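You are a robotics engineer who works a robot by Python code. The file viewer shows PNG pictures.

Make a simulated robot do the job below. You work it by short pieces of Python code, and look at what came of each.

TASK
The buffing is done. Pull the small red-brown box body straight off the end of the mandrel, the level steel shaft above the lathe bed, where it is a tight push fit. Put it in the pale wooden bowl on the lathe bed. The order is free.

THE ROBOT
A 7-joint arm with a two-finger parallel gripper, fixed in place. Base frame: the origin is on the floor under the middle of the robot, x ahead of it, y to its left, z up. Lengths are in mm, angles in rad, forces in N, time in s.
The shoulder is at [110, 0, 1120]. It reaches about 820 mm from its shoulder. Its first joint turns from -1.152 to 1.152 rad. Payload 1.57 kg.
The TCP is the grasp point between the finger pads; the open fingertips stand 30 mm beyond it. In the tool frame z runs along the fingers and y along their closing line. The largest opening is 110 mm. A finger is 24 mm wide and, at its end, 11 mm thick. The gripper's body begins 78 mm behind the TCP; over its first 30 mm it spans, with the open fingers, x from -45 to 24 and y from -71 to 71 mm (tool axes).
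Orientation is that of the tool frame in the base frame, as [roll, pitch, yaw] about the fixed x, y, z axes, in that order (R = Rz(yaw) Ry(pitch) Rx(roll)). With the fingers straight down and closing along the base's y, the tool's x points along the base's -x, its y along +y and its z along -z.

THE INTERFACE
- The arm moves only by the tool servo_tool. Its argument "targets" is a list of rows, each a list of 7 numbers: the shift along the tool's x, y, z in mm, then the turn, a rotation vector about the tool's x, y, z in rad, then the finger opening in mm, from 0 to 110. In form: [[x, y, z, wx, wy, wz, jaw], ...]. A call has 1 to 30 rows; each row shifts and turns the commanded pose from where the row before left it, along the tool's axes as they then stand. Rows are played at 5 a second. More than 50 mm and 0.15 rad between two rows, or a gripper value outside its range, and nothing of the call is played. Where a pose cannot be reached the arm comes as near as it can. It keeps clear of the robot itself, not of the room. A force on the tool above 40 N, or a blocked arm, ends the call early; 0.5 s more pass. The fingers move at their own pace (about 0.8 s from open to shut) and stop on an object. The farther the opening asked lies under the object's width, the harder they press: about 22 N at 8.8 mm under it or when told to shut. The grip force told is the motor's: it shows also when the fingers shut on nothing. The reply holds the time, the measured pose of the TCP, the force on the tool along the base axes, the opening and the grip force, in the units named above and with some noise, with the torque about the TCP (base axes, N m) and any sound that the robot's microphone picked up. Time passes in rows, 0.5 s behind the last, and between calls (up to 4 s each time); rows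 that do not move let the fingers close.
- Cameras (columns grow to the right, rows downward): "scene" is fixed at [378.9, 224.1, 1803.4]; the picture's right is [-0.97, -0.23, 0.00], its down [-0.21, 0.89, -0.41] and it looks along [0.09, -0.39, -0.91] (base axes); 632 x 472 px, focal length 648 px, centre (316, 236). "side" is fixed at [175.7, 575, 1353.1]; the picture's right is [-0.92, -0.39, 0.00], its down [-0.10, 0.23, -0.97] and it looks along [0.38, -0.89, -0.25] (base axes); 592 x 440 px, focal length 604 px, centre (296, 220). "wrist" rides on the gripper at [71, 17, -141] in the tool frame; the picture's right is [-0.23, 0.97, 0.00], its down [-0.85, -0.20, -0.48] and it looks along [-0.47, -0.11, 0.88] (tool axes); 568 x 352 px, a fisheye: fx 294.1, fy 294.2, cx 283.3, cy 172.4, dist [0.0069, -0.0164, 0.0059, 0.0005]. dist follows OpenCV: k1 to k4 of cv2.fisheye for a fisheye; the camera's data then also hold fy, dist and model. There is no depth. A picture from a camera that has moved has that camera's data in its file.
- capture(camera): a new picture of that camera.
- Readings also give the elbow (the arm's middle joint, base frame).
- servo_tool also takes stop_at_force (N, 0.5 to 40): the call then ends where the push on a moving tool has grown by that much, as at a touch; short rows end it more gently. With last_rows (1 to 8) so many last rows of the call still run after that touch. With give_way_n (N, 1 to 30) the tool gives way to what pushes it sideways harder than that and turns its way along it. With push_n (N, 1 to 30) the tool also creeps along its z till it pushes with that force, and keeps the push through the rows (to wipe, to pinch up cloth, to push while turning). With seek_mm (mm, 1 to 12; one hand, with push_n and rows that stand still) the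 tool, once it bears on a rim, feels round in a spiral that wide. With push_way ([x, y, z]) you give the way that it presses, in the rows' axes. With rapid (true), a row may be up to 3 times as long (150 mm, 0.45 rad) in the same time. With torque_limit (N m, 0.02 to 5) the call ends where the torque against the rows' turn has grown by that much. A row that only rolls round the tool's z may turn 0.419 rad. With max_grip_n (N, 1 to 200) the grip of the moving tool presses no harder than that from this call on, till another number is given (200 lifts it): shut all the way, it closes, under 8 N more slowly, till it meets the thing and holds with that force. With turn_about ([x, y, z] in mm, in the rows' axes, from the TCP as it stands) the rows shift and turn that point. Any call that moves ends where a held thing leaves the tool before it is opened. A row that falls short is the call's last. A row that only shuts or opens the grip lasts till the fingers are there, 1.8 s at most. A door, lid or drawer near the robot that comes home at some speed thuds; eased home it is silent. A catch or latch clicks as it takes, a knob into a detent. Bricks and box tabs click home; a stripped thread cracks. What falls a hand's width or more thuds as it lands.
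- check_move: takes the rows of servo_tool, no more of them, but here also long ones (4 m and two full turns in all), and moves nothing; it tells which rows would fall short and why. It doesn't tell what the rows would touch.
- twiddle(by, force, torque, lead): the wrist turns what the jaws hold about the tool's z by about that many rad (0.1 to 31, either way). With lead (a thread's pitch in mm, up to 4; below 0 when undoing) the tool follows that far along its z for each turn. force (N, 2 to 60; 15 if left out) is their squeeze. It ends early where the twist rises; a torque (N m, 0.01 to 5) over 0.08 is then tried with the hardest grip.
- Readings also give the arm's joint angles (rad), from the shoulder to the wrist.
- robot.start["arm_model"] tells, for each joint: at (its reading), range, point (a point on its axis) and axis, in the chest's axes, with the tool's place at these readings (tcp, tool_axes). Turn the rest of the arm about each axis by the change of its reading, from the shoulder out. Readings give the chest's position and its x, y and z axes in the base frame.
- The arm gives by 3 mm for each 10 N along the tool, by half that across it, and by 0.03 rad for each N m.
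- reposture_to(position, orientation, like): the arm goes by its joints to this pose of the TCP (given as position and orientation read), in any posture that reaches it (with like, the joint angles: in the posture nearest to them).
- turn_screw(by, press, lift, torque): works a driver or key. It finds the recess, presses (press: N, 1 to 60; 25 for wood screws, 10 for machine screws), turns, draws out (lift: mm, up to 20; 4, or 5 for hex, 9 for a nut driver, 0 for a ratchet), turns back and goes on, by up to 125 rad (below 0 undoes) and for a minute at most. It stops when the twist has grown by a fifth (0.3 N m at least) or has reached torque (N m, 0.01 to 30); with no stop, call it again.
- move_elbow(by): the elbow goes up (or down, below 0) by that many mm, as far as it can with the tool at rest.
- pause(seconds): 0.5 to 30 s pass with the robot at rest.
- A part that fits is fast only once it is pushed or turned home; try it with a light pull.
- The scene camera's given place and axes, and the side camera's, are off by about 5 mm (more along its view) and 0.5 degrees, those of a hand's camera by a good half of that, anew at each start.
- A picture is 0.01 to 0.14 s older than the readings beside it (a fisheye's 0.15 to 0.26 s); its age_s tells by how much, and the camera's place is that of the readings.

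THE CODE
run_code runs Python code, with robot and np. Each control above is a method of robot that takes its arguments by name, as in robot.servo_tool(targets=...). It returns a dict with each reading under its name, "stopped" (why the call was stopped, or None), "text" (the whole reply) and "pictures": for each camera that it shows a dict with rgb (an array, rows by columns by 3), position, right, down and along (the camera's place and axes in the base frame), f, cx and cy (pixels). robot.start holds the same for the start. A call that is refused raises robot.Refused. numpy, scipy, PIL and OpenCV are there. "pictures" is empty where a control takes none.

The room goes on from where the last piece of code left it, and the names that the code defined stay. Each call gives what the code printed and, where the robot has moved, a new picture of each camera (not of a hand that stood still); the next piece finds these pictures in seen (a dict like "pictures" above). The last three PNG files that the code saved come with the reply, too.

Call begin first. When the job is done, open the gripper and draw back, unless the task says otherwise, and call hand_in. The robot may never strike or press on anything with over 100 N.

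Request:
begin()

```text
The code runs in /workdir/runs/start0.
time_s: 0.0
position: [350.1, 10.4, 1305.2]
orientation: [-3.141, 0.001, 3.141]
ft_force: [0.2, -0.5, 0.0]
torque: [-0.02, -0.02, 0.01]
opening: 110.1
gripper_force: 0.0
joint angles: [-0.175, -0.061, 0.056, 1.386, 0.003, 1.817, 0.23]
elbow: [117.2, 0.5, 1454.5]
chest position: [109.8, -1.4, 1119.9]
chest axes: [[1.0, -0.0002, 0.0], [0.0002, 1.0, 0.0], [0.0, 0.0, 1.0]]
at 0 s; pictures: scene, wrist, side
```

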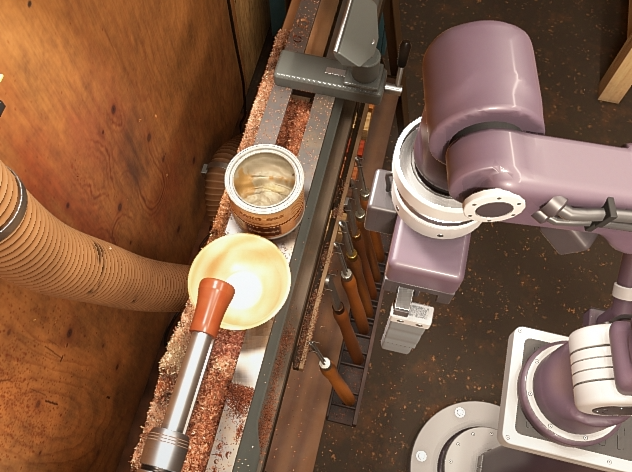

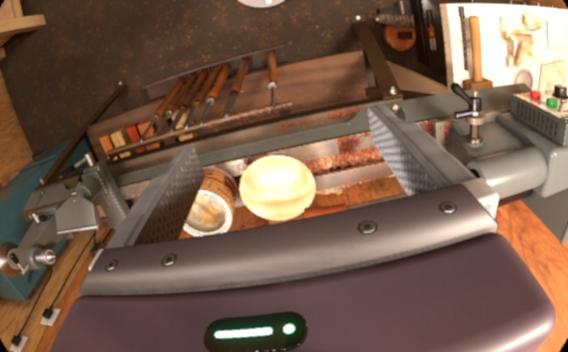

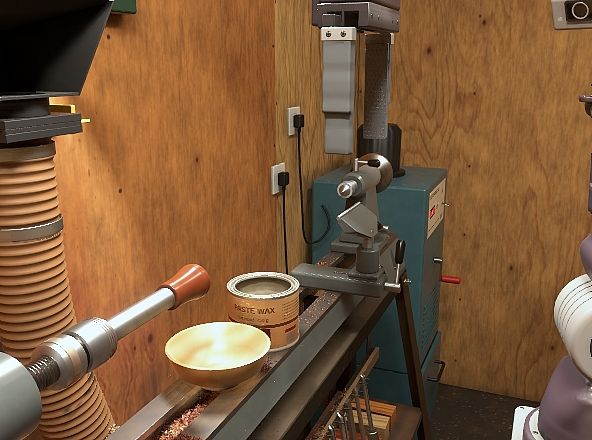

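```python
import numpy as np, cv2
from PIL import Image
s=robot.start
print(s.keys())
print(s['arm_model'])
for k,p in s['pictures'].items():
    print(k,{a:b for a,b in p.items() if a!='rgb'})
def crop(p,box,sc,name):
    im=Image.fromarray(p['rgb']).crop(box); im=im.resize((im.width*sc,im.height*sc),Image.BICUBIC); im.save(name)
crop(s['pictures']['scene'],(130,200,330,472),4,'a.png')
crop(s['pictures']['side'],(0,230,320,440),4,'b.png')
```

```text
dict_keys(['stopped', 'text', 'time_s', 'position', 'orientation', 'ft_force', 'torque', 'opening', 'gripper_force', 'joint angles', 'elbow', 'chest position', 'chest axes', 'pictures', 'arm_model'])
{'at': [-0.17506, -0.06144, 0.05515, 1.38527, 0.00349, 1.81776, 0.23108], 'range': [[-1.11701, 1.11701], [-1.46608, 2.05949], [-2.56563, 2.56563], [0.03491, 2.56563], [-2.86234, 2.86234], [-2.00713, 2.00713], [-3.00197, 3.00197]], 'point': [[0.0, 0.0, -114.0], [0.0, 0.0, 0.0], [-6.1, -1.1, 100.7], [5.8, 2.5, 337.4], [73.0, 18.4, 382.6], [240.0, 10.0, 423.1], [240.0, 10.0, 359.1]], 'axis': [[0.0, 0.0, -1.0], [-0.1741, 0.9847, 0.0], [-0.0605, -0.0107, 0.9981], [-0.228, 0.9737, -0.0034], [0.9439, 0.2219, 0.2444], [-0.2288, 0.9735, 0.0], [0.0, 0.0, -1.0]], 'slides': [False, False, False, False, False, False, False], 'tcp': [240.0, 10.0, 186.1], 'tool_axes': [[-1.0, 0.0002, 0.0], [0.0002, 1.0, 0.0], [0.0, 0.0, -1.0]]}
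scene {'position': array([ 378.9,  224.1, 1803.4]), 'right': array([-0.9731, -0.2306,  0.    ]), 'down': array([-0.2108,  0.8894, -0.4056]), 'along': array([ 0.0935, -0.3947, -0.9141]), 'f': 648.4, 'cx': 316.0, 'cy': 236.0, 'age_s': 0.087}
wrist {'position': array([ 279.2,   26.9, 1446.1]), 'right': array([0.2275, 0.9738, 0.0011]), 'down': array([ 0.8552, -0.2003,  0.4779]), 'along': array([ 0.4656, -0.1077, -0.8784]), 'f': 294.1, 'cx': 283.3, 'cy': 172.4, 'fy': 294.2, 'dist': array([ 0.0069, -0.0164,  0.0059,  0.0005]), 'model': 'fisheye', 'age_s': 0.256}
side {'position': array([ 175.7,  575. , 1353.1]), 'right': array([-0.9202, -0.3914,  0.    ]), 'down': array([-0.0983,  0.2312, -0.9679]), 'along': array([ 0.3788, -0.8907, -0.2512]), 'f': 604.4, 'cx': 296.0, 'cy': 220.0, 'age_s': 0.04}
at 0 s; pictures: a.png, b.png
```

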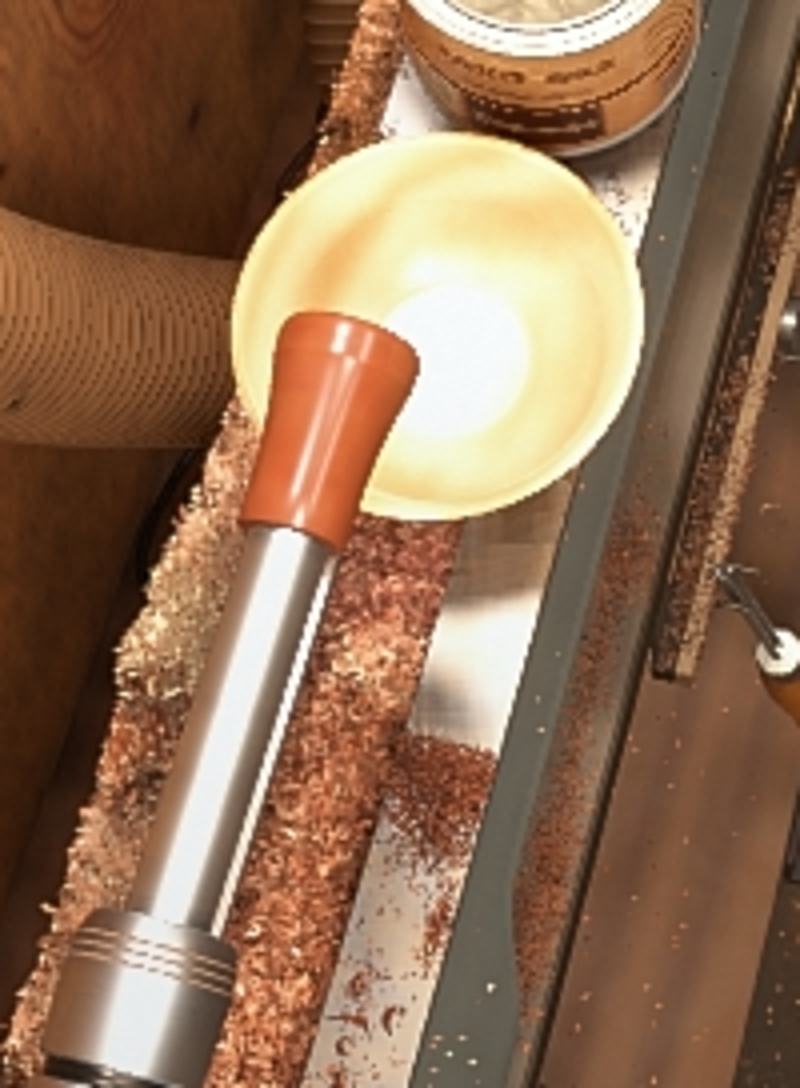

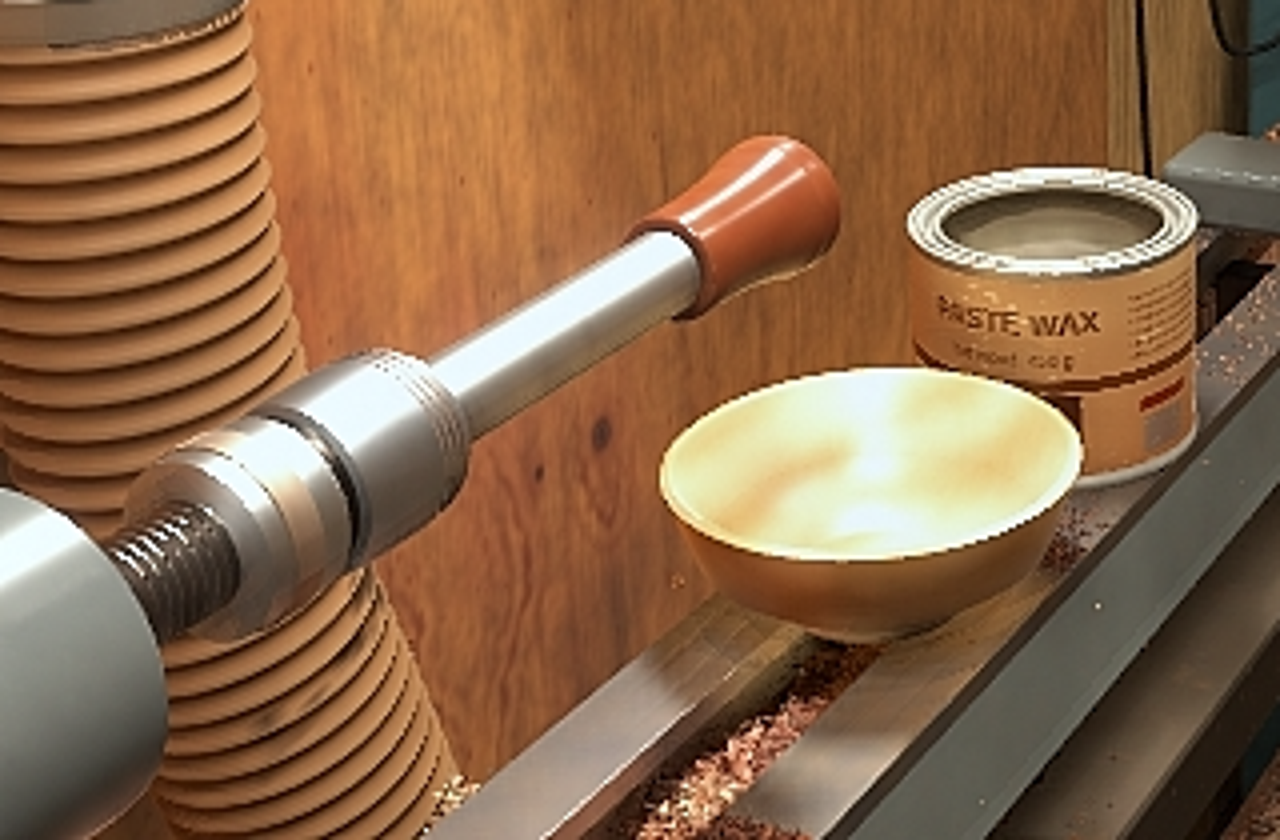

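```python
from scipy.spatial.transform import Rotation as Rot
def ray(p,u,v):
    if p.get('model')=='fisheye':
        K=np.array([[p['f'],0,p['cx']],[0,p['fy'],p['cy']],[0,0,1]])
        xy=cv2.fisheye.undistortPoints(np.array([[[u,v]]],float),K,np.array(p['dist'],float))[0,0]
    else:
        xy=[(u-p['cx'])/p['f'],(v-p['cy'])/p['f']]
    d=xy[0]*p['right']+xy[1]*p['down']+p['along']
    return np.array(p['position'],float),d/np.linalg.norm(d)
def proj(p,X):
    X=np.atleast_2d(X)-p['position']
    c=np.stack([X@p['right'],X@p['down'],X@p['along']],1)
    if p.get('model')=='fisheye':
        r=np.hypot(c[:,0],c[:,1]); th=np.arctan2(r,c[:,2]); k=p['dist']
        td=th*(1+k[0]*th**2+k[1]*th**4+k[2]*th**6+k[3]*th**8)
        return np.stack([p['cx']+p['f']*td*c[:,0]/r,p['cy']+p['fy']*td*c[:,1]/r],1)
    return np.stack([p['cx']+p['f']*c[:,0]/c[:,2],p['cy']+p['f']*c[:,1]/c[:,2]],1)
def tri(*rays):
    A=np.zeros((3,3));b=np.zeros(3)
    for o,d in rays:
        M=np.eye(3)-np.outer(d,d);A+=M;b+=M@o
    X=np.linalg.solve(A,b)
    return X,[float(np.linalg.norm(np.cross(X-o,d))) for o,d in rays]
np.set_printoptions(precision=3,suppress=True)
P=s['pictures'];sc=P['scene'];sd=P['side']
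def T(a,b): return tri(ray(sc,130+a[0]/4,200+a[1]/4),ray(sd,b[0]/4,230+b[1]/4))
print('mouth',T((291,535),(668,272)))
print('end',T((348,352),(790,198)))
print('collar',T((175,935),(435,405)))
print('bowl rim',T((437,326),(871,463)))
```

```text
mouth (array([ 544.045,   66.579, 1107.029]), [0.34257334694698965, 0.3425733469468258])
end (array([ 541.893,   11.866, 1110.039]), [2.25699295964235, 2.2569929596424014])
collar (array([ 536.949,  173.661, 1115.253]), [3.541965091247687, 3.5419650912476133])
bowl rim (array([ 543.126,  -34.308, 1004.873]), [0.04232099702659922, 0.04232099702664422])
at 0 s; pictures: none, as the robot has not moved
```

```python
print('hose clamp',tri(ray(sc,0,205),ray(sd,25,228)))
print('gate',tri(ray(sc,4,105),ray(sd,80,118)))
print('tin top',tri(ray(sc,265,178),ray(sd,263,285)))
print('rest',tri(ray(sc,278,68),ray(sd,293,270)))
def Rof(o): return Rot.from_euler('xyz',o).as_matrix()
last=s
def rows_to(pos,R,jaw,frm=None,step=40,rstep=0.13,n=None):
    p0,R0=frm
    pos=np.array(pos,float)
    rv=Rot.from_matrix(R0.T@R).as_rotvec()
    if n is None: n=max(1,int(np.ceil(max(np.linalg.norm(pos-p0)/step,np.linalg.norm(rv)/rstep))))
    rows=[];Rc=R0.copy()
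    for i in range(n):
        rows.append([*(Rc.T@((pos-p0)/n)),*(rv/n),jaw]); Rc=Rc@Rot.from_rotvec(rv/n).as_matrix()
    return [[float(x) for x in r] for r in rows]
def pose(r): return np.array(r['position'],float),Rof(r['orientation'])
RA=np.array([[0,1,0],[1,0,0],[0,0,-1.]]).T   # tool x=+y, tool y=+x
RB=np.array([[0,-1,0],[-1,0,0],[0,0,-1.]]).T # tool x=-y, tool y=-x
for R in (RA,RB):
    print(np.linalg.det(R))
    rows=rows_to([543,45,1230],R,110,pose(s))
    rows+=rows_to([543,45,1108],R,110,(np.array([543,45,1230.]),R))
    rows+=rows_to([543,-40,1108],R,110,(np.array([543,45,1108.]),R))
    rows+=rows_to([543,-40,1000],R,110,(np.array([543,-40,1108.]),R))
    print(robot.check_move(targets=rows)['text'])
```

```text
hose clamp (array([ 816.801,  -13.402, 1135.472]), [8.000836097979244, 8.000836097979127])
gate (array([ 759.719,  -65.188, 1281.675]), [2.248250396631976, 2.248250396631974])
tin top (array([ 544.588, -172.456, 1038.949]), [1.355230662144567, 1.3552306621445602])
rest (array([ 589.406, -392.597,  985.399]), [3.5066234473925078, 3.5066234473925872])
1.0
every row is in reach
1.0
every row is in reach
at 0 s; pictures: scene, wrist, side
```

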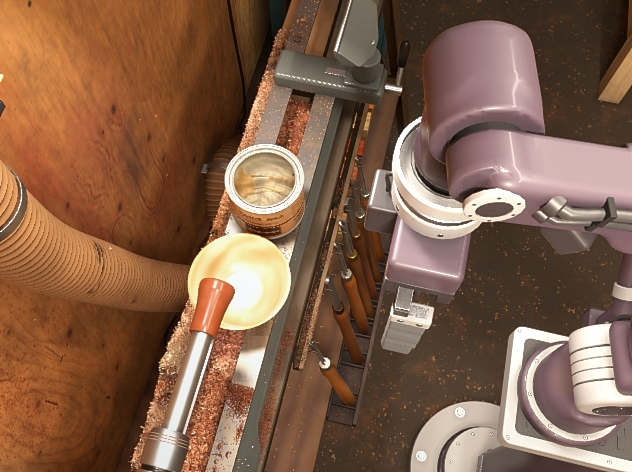

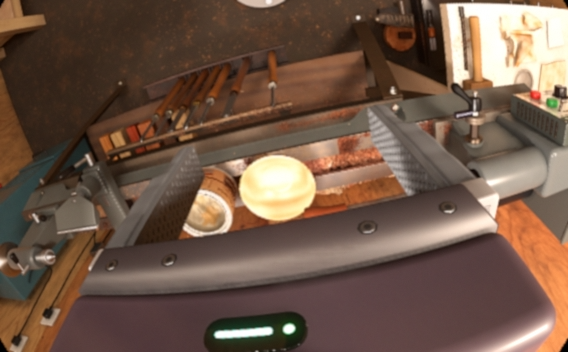

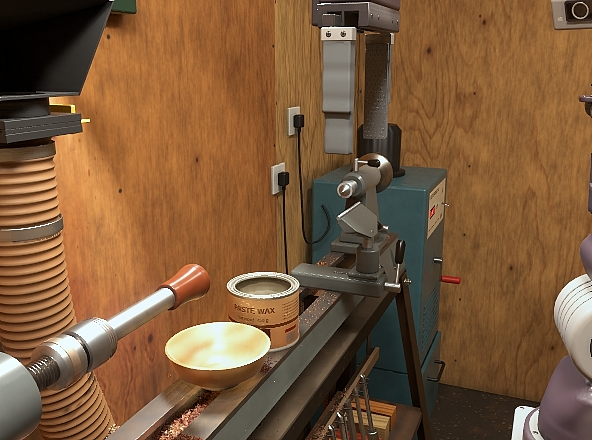

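```python
cmd=[*pose(s)]
log=[]
def go(pos,R=None,jaw=None,step=40,rstep=0.13,n=None,settle=1,frm=None,**kw):
    global last,cmd,JAW
    if R is None: R=cmd[1]
    if jaw is None: jaw=JAW
    JAW=jaw
    rows=rows_to(pos,R,jaw,frm or cmd,step,rstep,n)+[[0,0,0,0,0,0,jaw]]*settle
    r=robot.servo_tool(targets=rows,**kw); last=r; log.append(r)
    cmd=[np.array(pos,float),R] if not r['stopped'] else [*pose(r)]
    print(r['text'])
    return r
JAW=110
r1=go([480,20,1270],RB,110,settle=2)
w1=robot.capture(camera='wrist')['pictures']['wrist']
r2=go([543,20,1200],RB,110,step=25,settle=2)
w2=robot.capture(camera='wrist')['pictures']['wrist']
crop(w1,(0,0,568,352),2,'a.png');crop(w2,(0,0,568,352),2,'b.png')
```

```text
time_s: 3.3
position: [481.0, 20.7, 1270.3]
orientation: [3.139, 0.002, -1.568]
ft_force: [0.2, -0.5, 0.1]
mean force: [0.48, 0.04, 0.27]
torque: [-0.02, -0.01, 0.01]
opening: 110.1
gripper_force: 0.1
joint angles: [-0.073, 0.33, 0.171, 1.033, -0.054, 1.785, -1.347]
elbow: [244.1, 13.7, 1428.0]
joints allow a turn about the tool's z of: [4.712, -1.745]
chest position: [109.8, -1.4, 1119.9]
chest axes: [[1.0, 0.0, 0.0], [0.0, 1.0, 0.0], [0.0, 0.0, 1.0]]
time_s: 4.6
position: [542.9, 20.0, 1199.6]
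orientation: [3.137, 0.002, -1.57]
ft_force: [-0.1, 0.3, -0.7]
mean force: [0.66, 0.16, -0.42]
torque: [0.0, -0.03, -0.01]
opening: 110.1
gripper_force: 0.0
joint angles: [-0.065, 0.51, 0.169, 1.026, -0.08, 1.616, -1.363]
elbow: [294.9, 14.0, 1402.1]
joints allow a turn about the tool's z of: [4.712, -1.745]
chest position: [109.8, -1.4, 1119.9]
chest axes: [[1.0, 0.0, 0.0], [0.0, 1.0, 0.0], [0.0, 0.0, 1.0]]
at 5 s; pictures: scene, wrist, side, a.png, b.png
```

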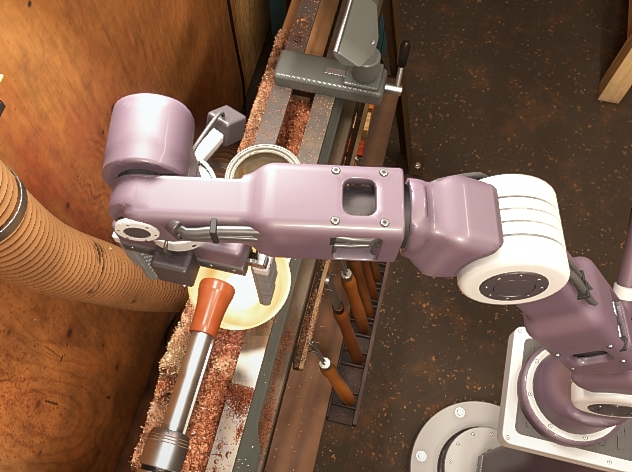

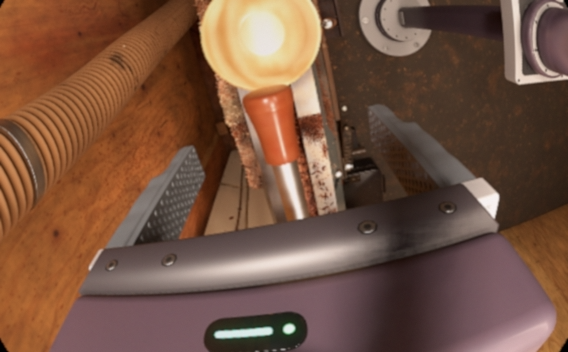

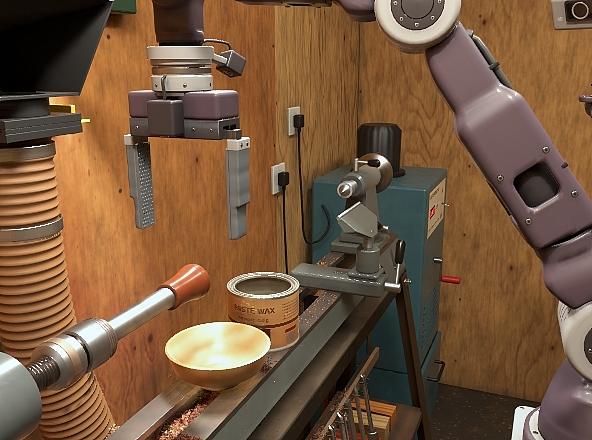

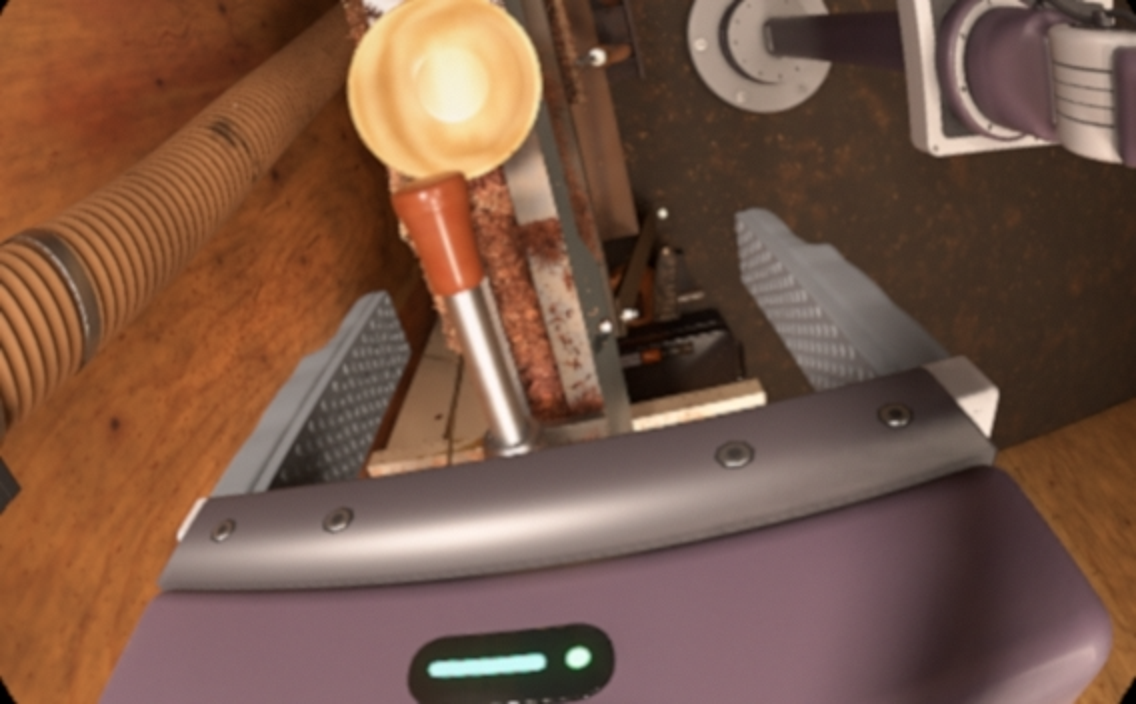

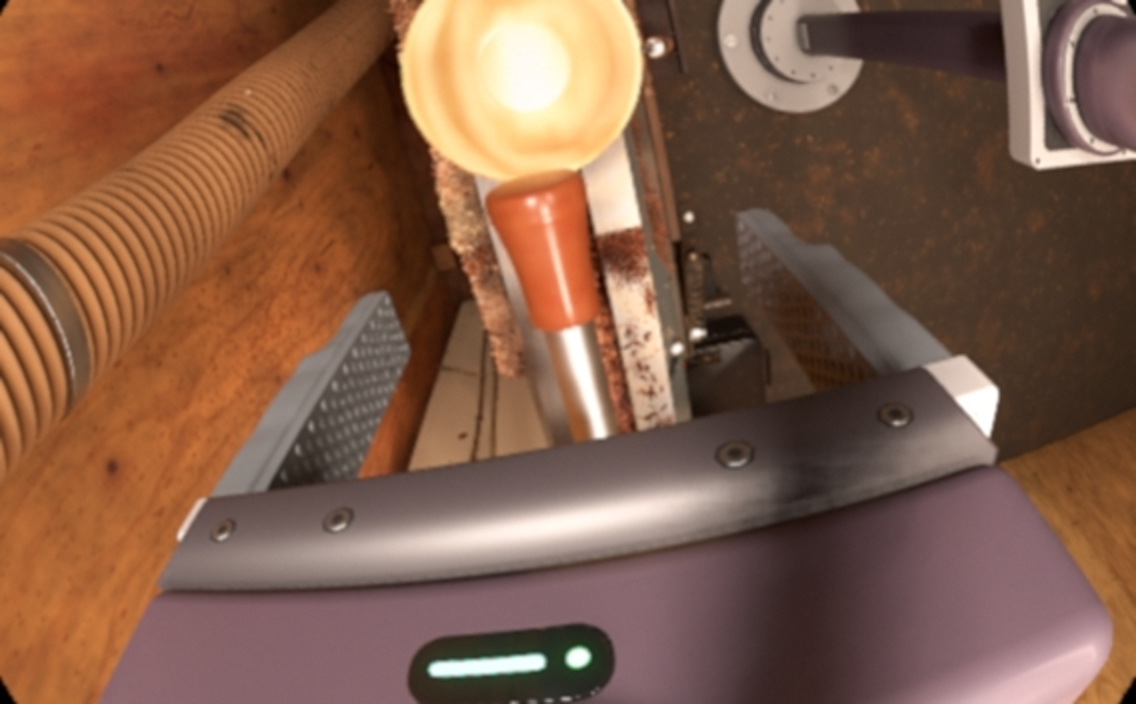

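```python
P2=dict(seen)
r3=go([543,100,1200],step=25,settle=3)
w3=robot.capture(camera='wrist')['pictures']['wrist']
r4=go([480,70,1190],step=25,settle=3)
w4=robot.capture(camera='wrist')['pictures']['wrist']
def rect(p,z,x0=470,x1=620,y0=-30,y1=230,k=5):
    # plan view on plane z: columns = -x, rows = +y
    xs=np.arange(x1,x0,-1/k);ys=np.arange(y0,y1,1/k)
    X,Y=np.meshgrid(xs,ys)
    uv=proj(p,np.stack([X.ravel(),Y.ravel(),np.full(X.size,z)],1)).astype(np.float32)
    im=cv2.remap(p['rgb'],uv[:,0].reshape(X.shape),uv[:,1].reshape(X.shape),cv2.INTER_CUBIC)
    im=np.ascontiguousarray(im)
    for x in range(int(np.ceil(x0/10)*10),x1,10):
        c=int((x1-x)*k);cv2.line(im,(c,0),(c,12),(0,255,255),1)
        if x%20==0: cv2.putText(im,str(x),(c-14,26),0,0.45,(0,255,255),1)
    for y in range(int(np.ceil(y0/10)*10),y1,10):
        c=int((y-y0)*k);cv2.line(im,(0,c),(12,c),(0,255,255),1);cv2.putText(im,str(y),(14,c+4),0,0.45,(0,255,255),1)
    c=int((x1-543)*k);cv2.line(im,(c,30),(c,im.shape[0]),(0,255,0),1)
    return im
Image.fromarray(np.hstack([rect(p,1108,505,585,-10,210,4) for p in (sc,w1,w2,w3,w4)])).save('a.png')
```

```text
time_s: 6.1
position: [543.6, 99.9, 1200.2]
orientation: [3.139, 0.0, -1.57]
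ft_force: [0.0, -0.5, -0.2]
mean force: [0.06, 0.51, 0.19]
torque: [-0.01, 0.01, 0.03]
opening: 110.1
gripper_force: 0.0
joint angles: [-0.234, 0.555, 0.199, 0.944, -0.103, 1.653, -1.175]
elbow: [302.3, 51.6, 1391.6]
joints allow a turn about the tool's z of: [4.538, -2.094]
chest position: [109.8, -1.4, 1119.9]
chest axes: [[1.0, 0.0, 0.0], [0.0, 1.0, 0.0], [0.0, 0.0, 1.0]]
time_s: 7.4
position: [480.1, 69.3, 1189.3]
orientation: [3.141, 0.002, -1.57]
ft_force: [0.2, -0.4, 0.2]
mean force: [-0.54, -0.32, -0.68]
torque: [0.05, 0.02, 0.02]
opening: 110.1
gripper_force: 0.0
joint angles: [-0.19, 0.311, 0.168, 1.4, -0.049, 1.438, -1.215]
elbow: [235.9, 29.8, 1434.0]
joints allow a turn about the tool's z of: [5.061, -1.92]
chest position: [109.8, -1.4, 1119.9]
chest axes: [[1.0, 0.0, 0.0], [0.0, 1.0, 0.0], [0.0, 0.0, 1.0]]
at 7 s; pictures: scene, wrist, side, a.png
```

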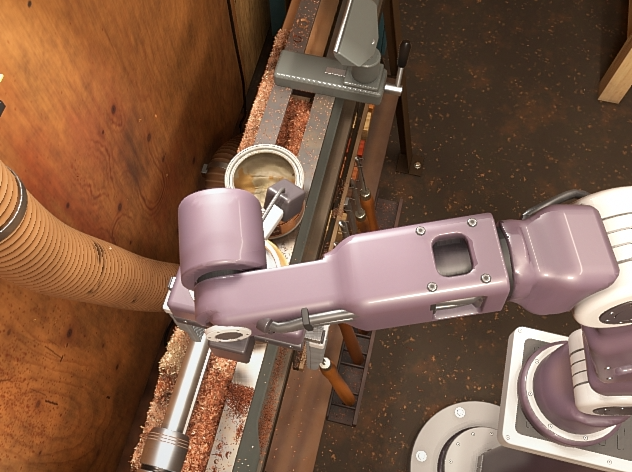

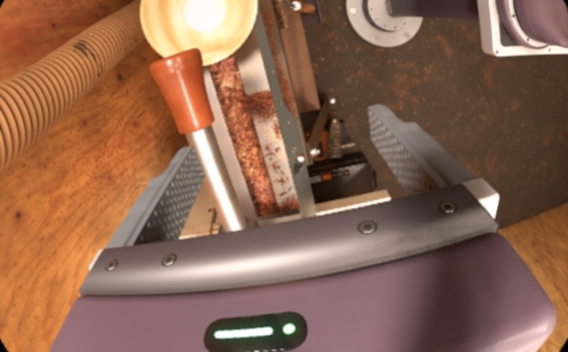

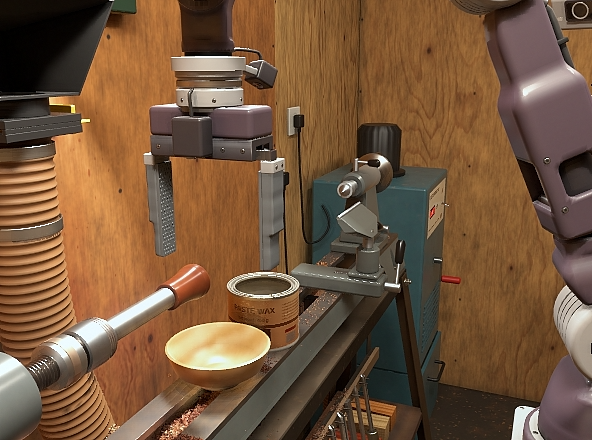

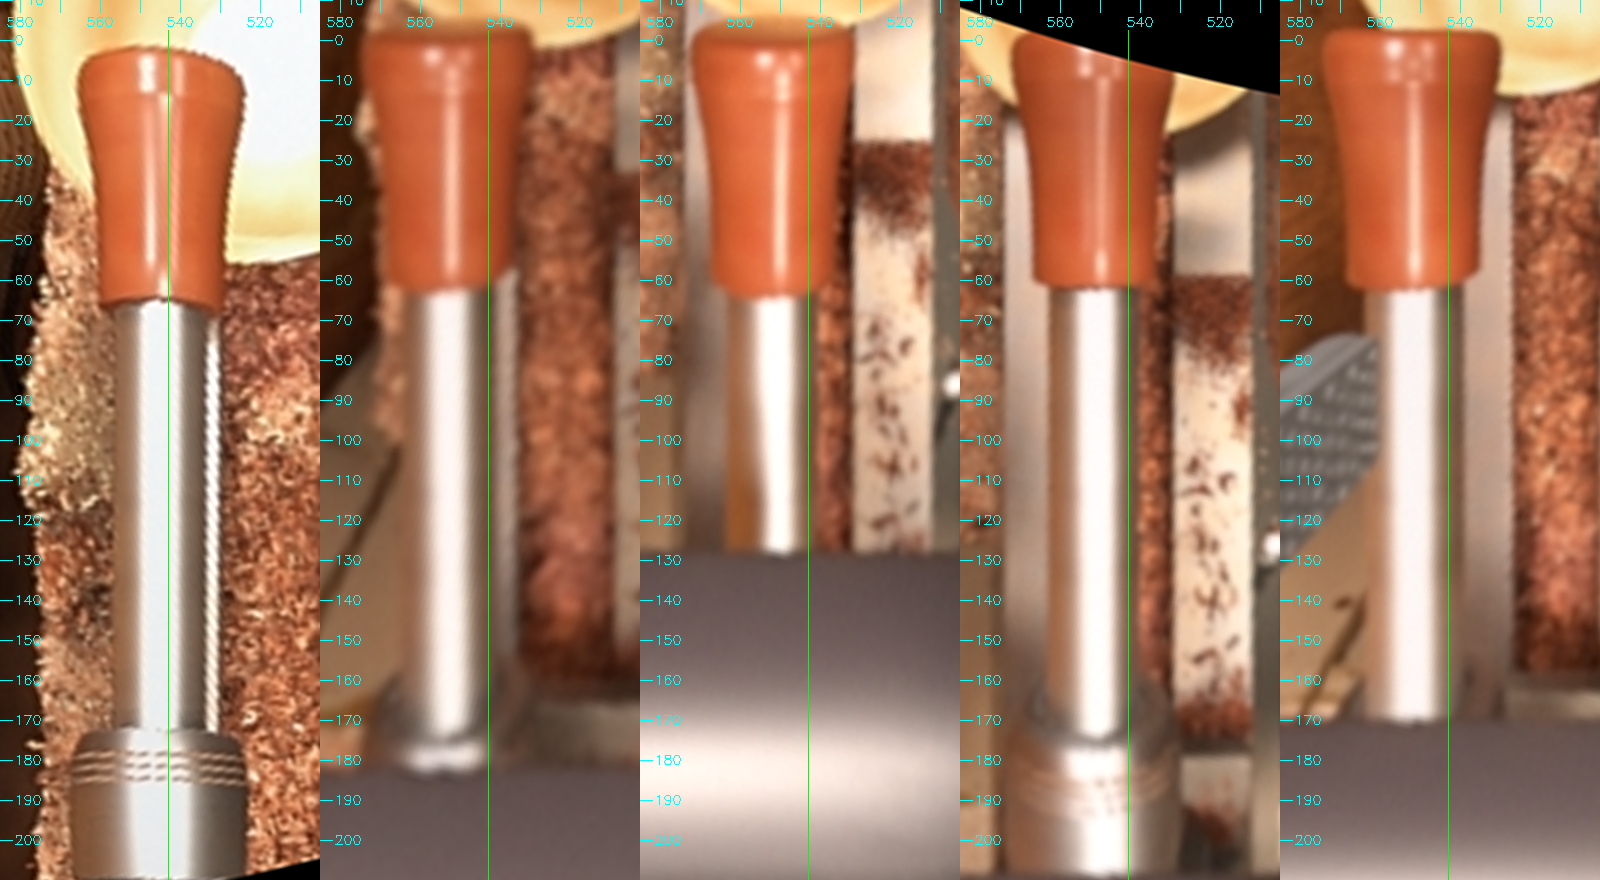

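```python
def fingers(p,r,box,sc_,jaw=None):
    pos,R=pose(r); j=(jaw or r['opening'])/2
    im=np.array(Image.fromarray(p['rgb']).crop(box).resize(((box[2]-box[0])*sc_,(box[3]-box[1])*sc_),Image.BICUBIC))
    for sg in (1,-1):
        for seg in ([(12,j,-30),(12,j,30),(-12,j,30),(-12,j,-30)],[(12,j,30),(12,j+11,30),(-12,j+11,30),(-12,j,30)]):
            pts=np.array([pos+R@np.array([a,sg*b,c]) for a,b,c in seg])
            uv=(proj(p,pts)+0.5-box[:2])*sc_
            cv2.polylines(im,[uv.astype(np.int32)],False,(0,255,0),1)
    return im
Image.fromarray(fingers(w2,r2,(100,70,480,260),4)).save('a.png')
Image.fromarray(np.hstack([fingers(P2['side'],r2,(110,150,300,290),4),fingers(seen['side'],r4,(120,150,310,290),4)])).save('b.png')
Image.fromarray(np.hstack([fingers(P2['scene'],r2,(220,230,320,330),6),fingers(sc,s,(360,270,460,370),6)])).save('c.png')
```

```text
at 7 s; pictures: a.png, b.png, c.png
```

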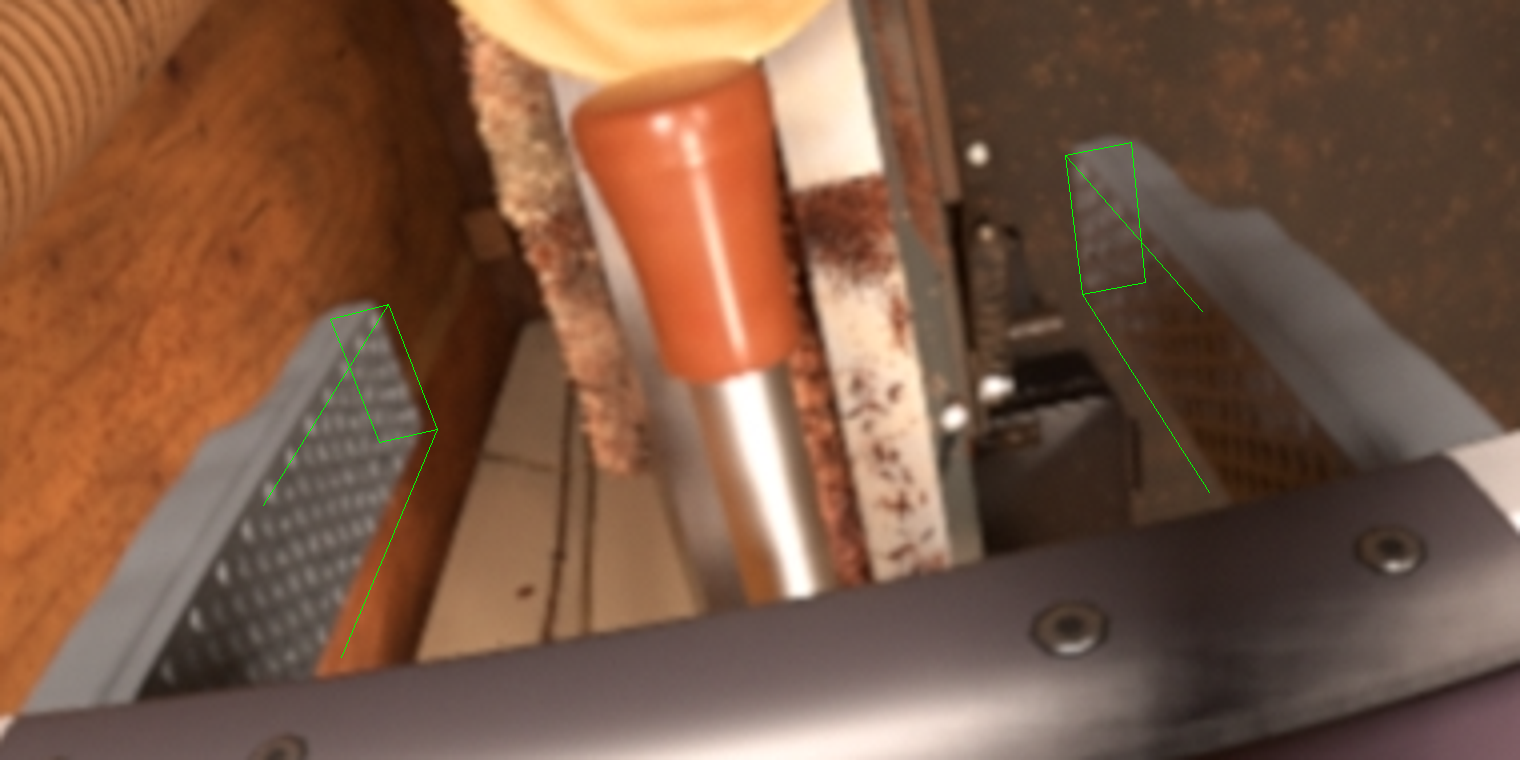

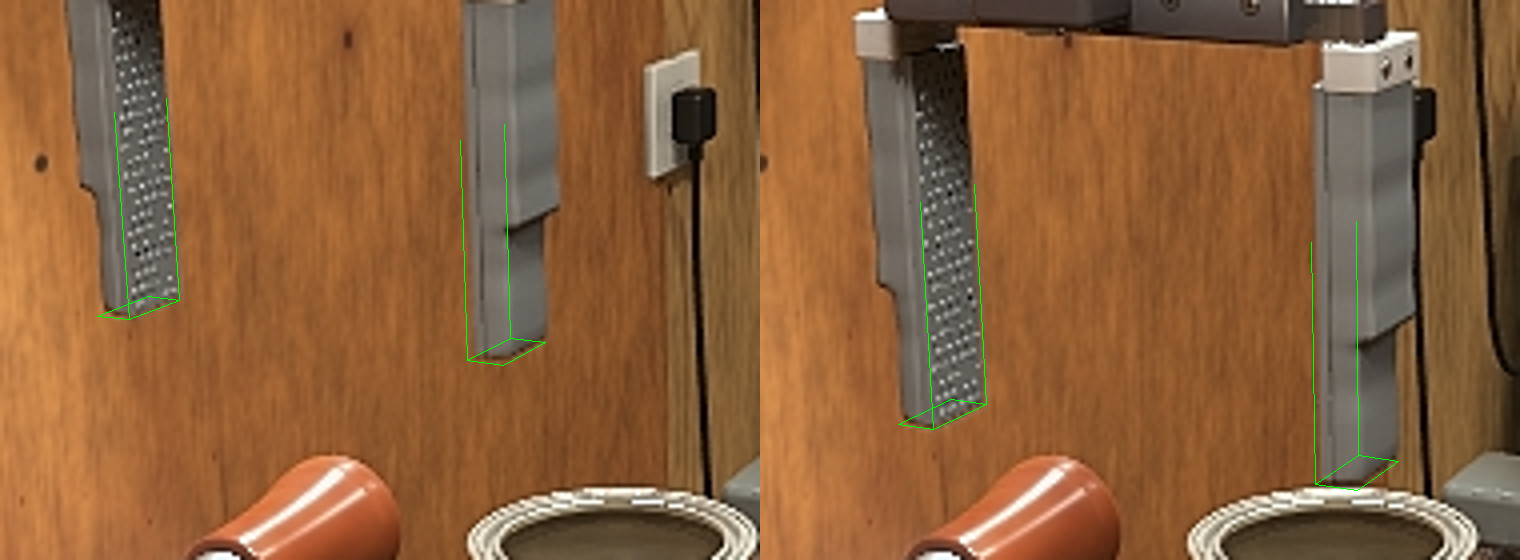

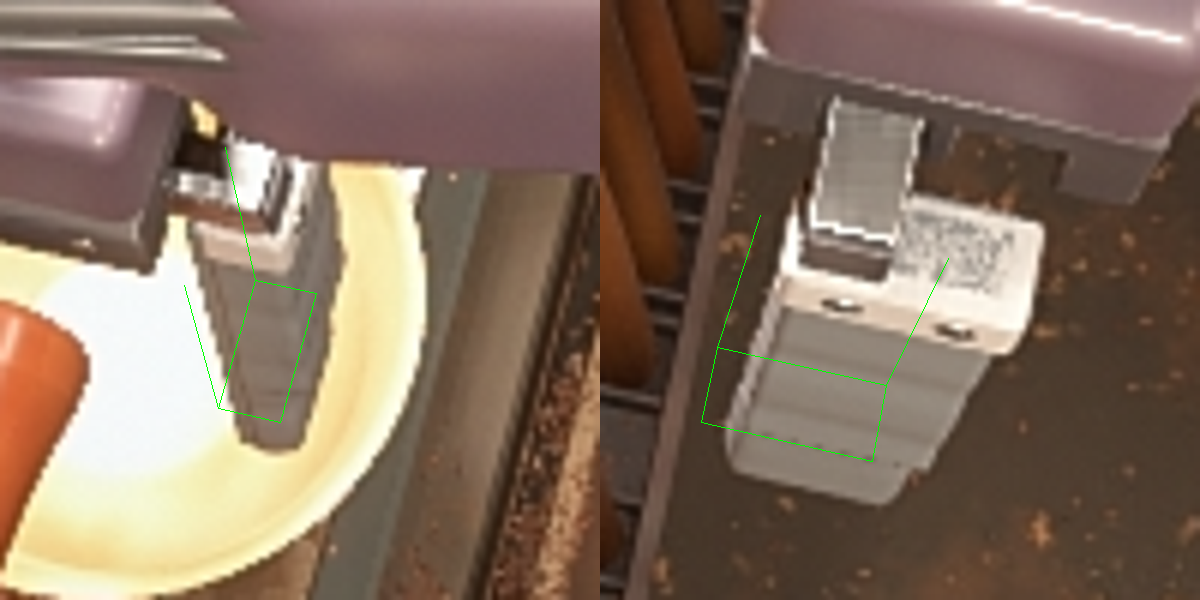

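```python
go([551,36,1190],jaw=70,step=25,settle=2)
r5=go([551,36,1121],step=12,settle=4,stop_at_force=6)
pc={c:robot.capture(camera=c)['pictures'][c] for c in ('wrist','side')}
Image.fromarray(fingers(pc['wrist'],r5,(150,70,430,260),4)).save('a.png')
Image.fromarray(fingers(pc['side'],r5,(110,200,270,340),6)).save('b.png')
```

```text
time_s: 8.8
position: [553.8, 35.9, 1190.3]
orientation: [3.139, 0.002, -1.57]
ft_force: [-0.6, 0.5, 0.1]
mean force: [1.01, 0.48, 0.43]
torque: [0.0, 0.0, 0.01]
opening: 70.1
gripper_force: 0.1
joint angles: [-0.098, 0.546, 0.176, 1.004, -0.089, 1.6, -1.326]
elbow: [303.1, 22.9, 1393.6]
joints allow a turn about the tool's z of: [4.712, -1.92]
chest position: [109.8, -1.4, 1119.9]
chest axes: [[1.0, 0.0, 0.0], [0.0, 1.0, 0.0], [0.0, 0.0, 1.0]]
time_s: 12.5
position: [550.7, 36.3, 1122.5]
orientation: [3.141, 0.002, -1.57]
ft_force: [-0.8, 0.3, 0.6]
mean force: [0.18, 0.05, 0.0]
torque: [-0.02, 0.01, 0.01]
opening: 70.1
gripper_force: 0.0
joint angles: [-0.096, 0.541, 0.152, 1.288, -0.079, 1.319, -1.325]
elbow: [304.6, 24.3, 1392.4]
joints allow a turn about the tool's z of: [4.887, -2.443]
chest position: [109.8, -1.4, 1119.9]
chest axes: [[1.0, 0.0, 0.0], [0.0, 1.0, 0.0], [0.0, 0.0, 1.0]]
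at 13 s; pictures: scene, wrist, side, a.png, b.png
```

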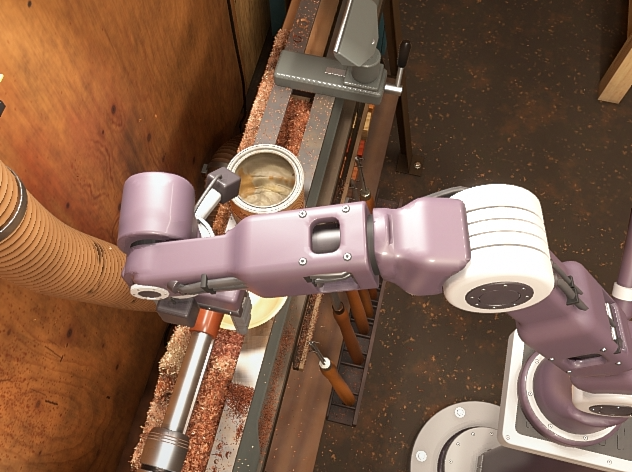

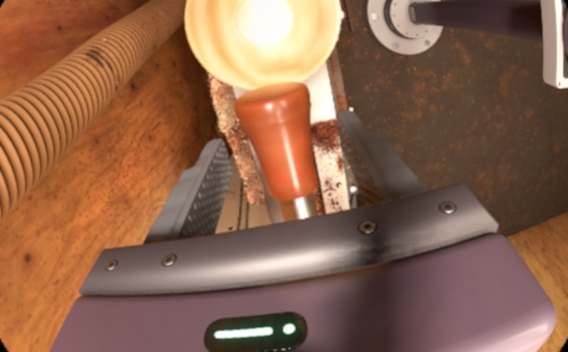

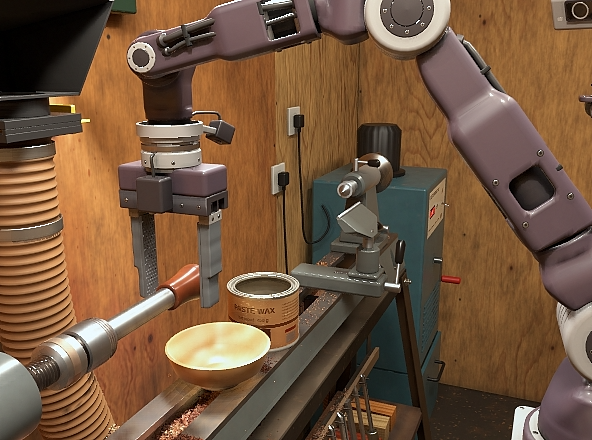

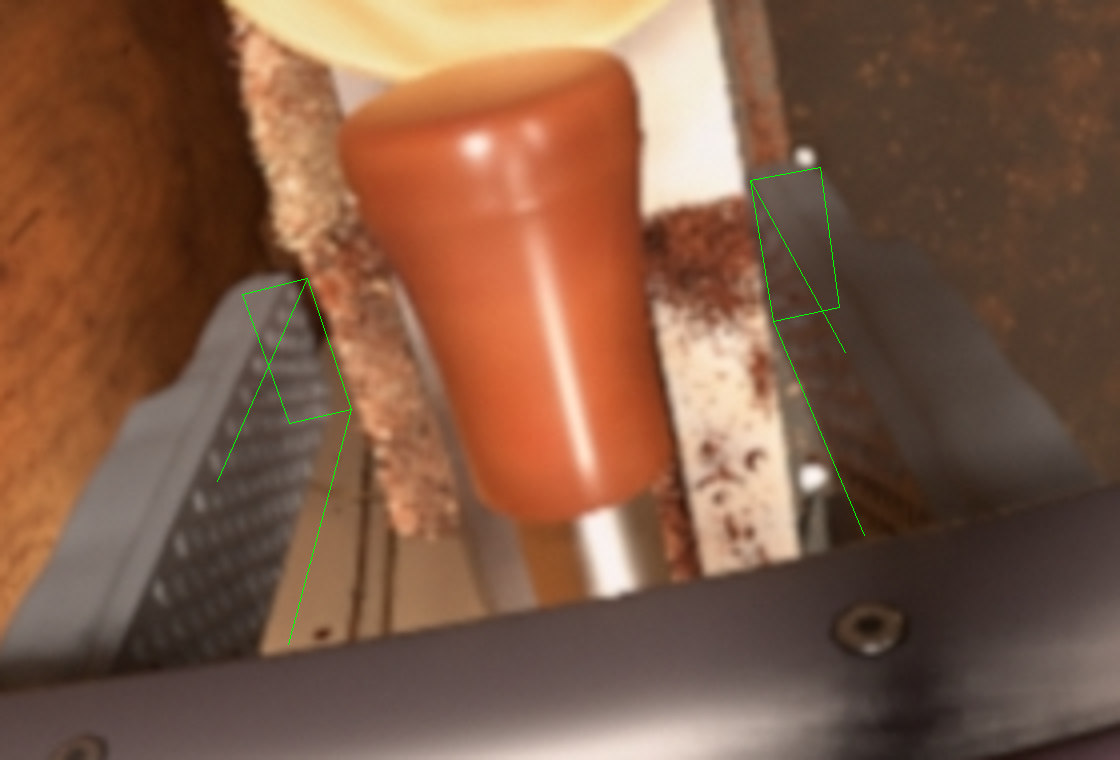

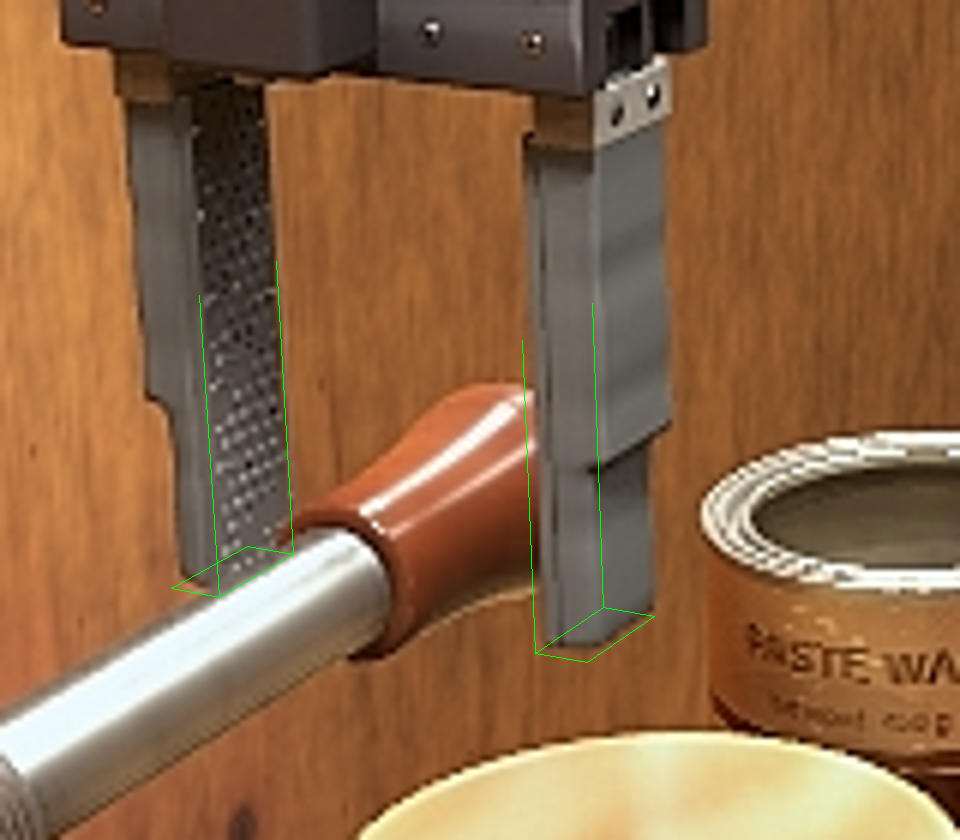

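```python
def circ(c,r,ax='y'):
    t=np.linspace(0,2*np.pi,60)
    if ax=='y': return np.array(c)+r*np.stack([np.cos(t),0*t,np.sin(t)],1)
    return np.array(c)+r*np.stack([np.cos(t),np.sin(t),0*t],1)
def over(p,curves,box,k,col=(0,255,0)):
    im=np.array(Image.fromarray(p['rgb']).crop(box).resize(((box[2]-box[0])*k,(box[3]-box[1])*k),Image.BICUBIC))
    for c in curves:
        uv=(proj(p,c)+0.5-box[:2])*k
        cv2.polylines(im,[uv.astype(np.int32)],False,col,1,cv2.LINE_AA)
    return im
def boxm(x,y0,z):
    return [circ((x,y0+dy,z),r) for dy,r in [(1,18.5),(8,20.3),(30,17),(61,15.5),(61,12)]]
M=boxm(551,-1,1104)
Image.fromarray(over(sd,M,(140,250,230,320),10)).save('a.png')
Image.fromarray(np.hstack([over(pc['wrist'],M,(220,70,340,230),5),over(w2,M,(220,70,340,230),5),over(w4,M,(130,20,250,180),5)])).save('b.png')
```

```text
at 13 s; pictures: a.png, b.png
```

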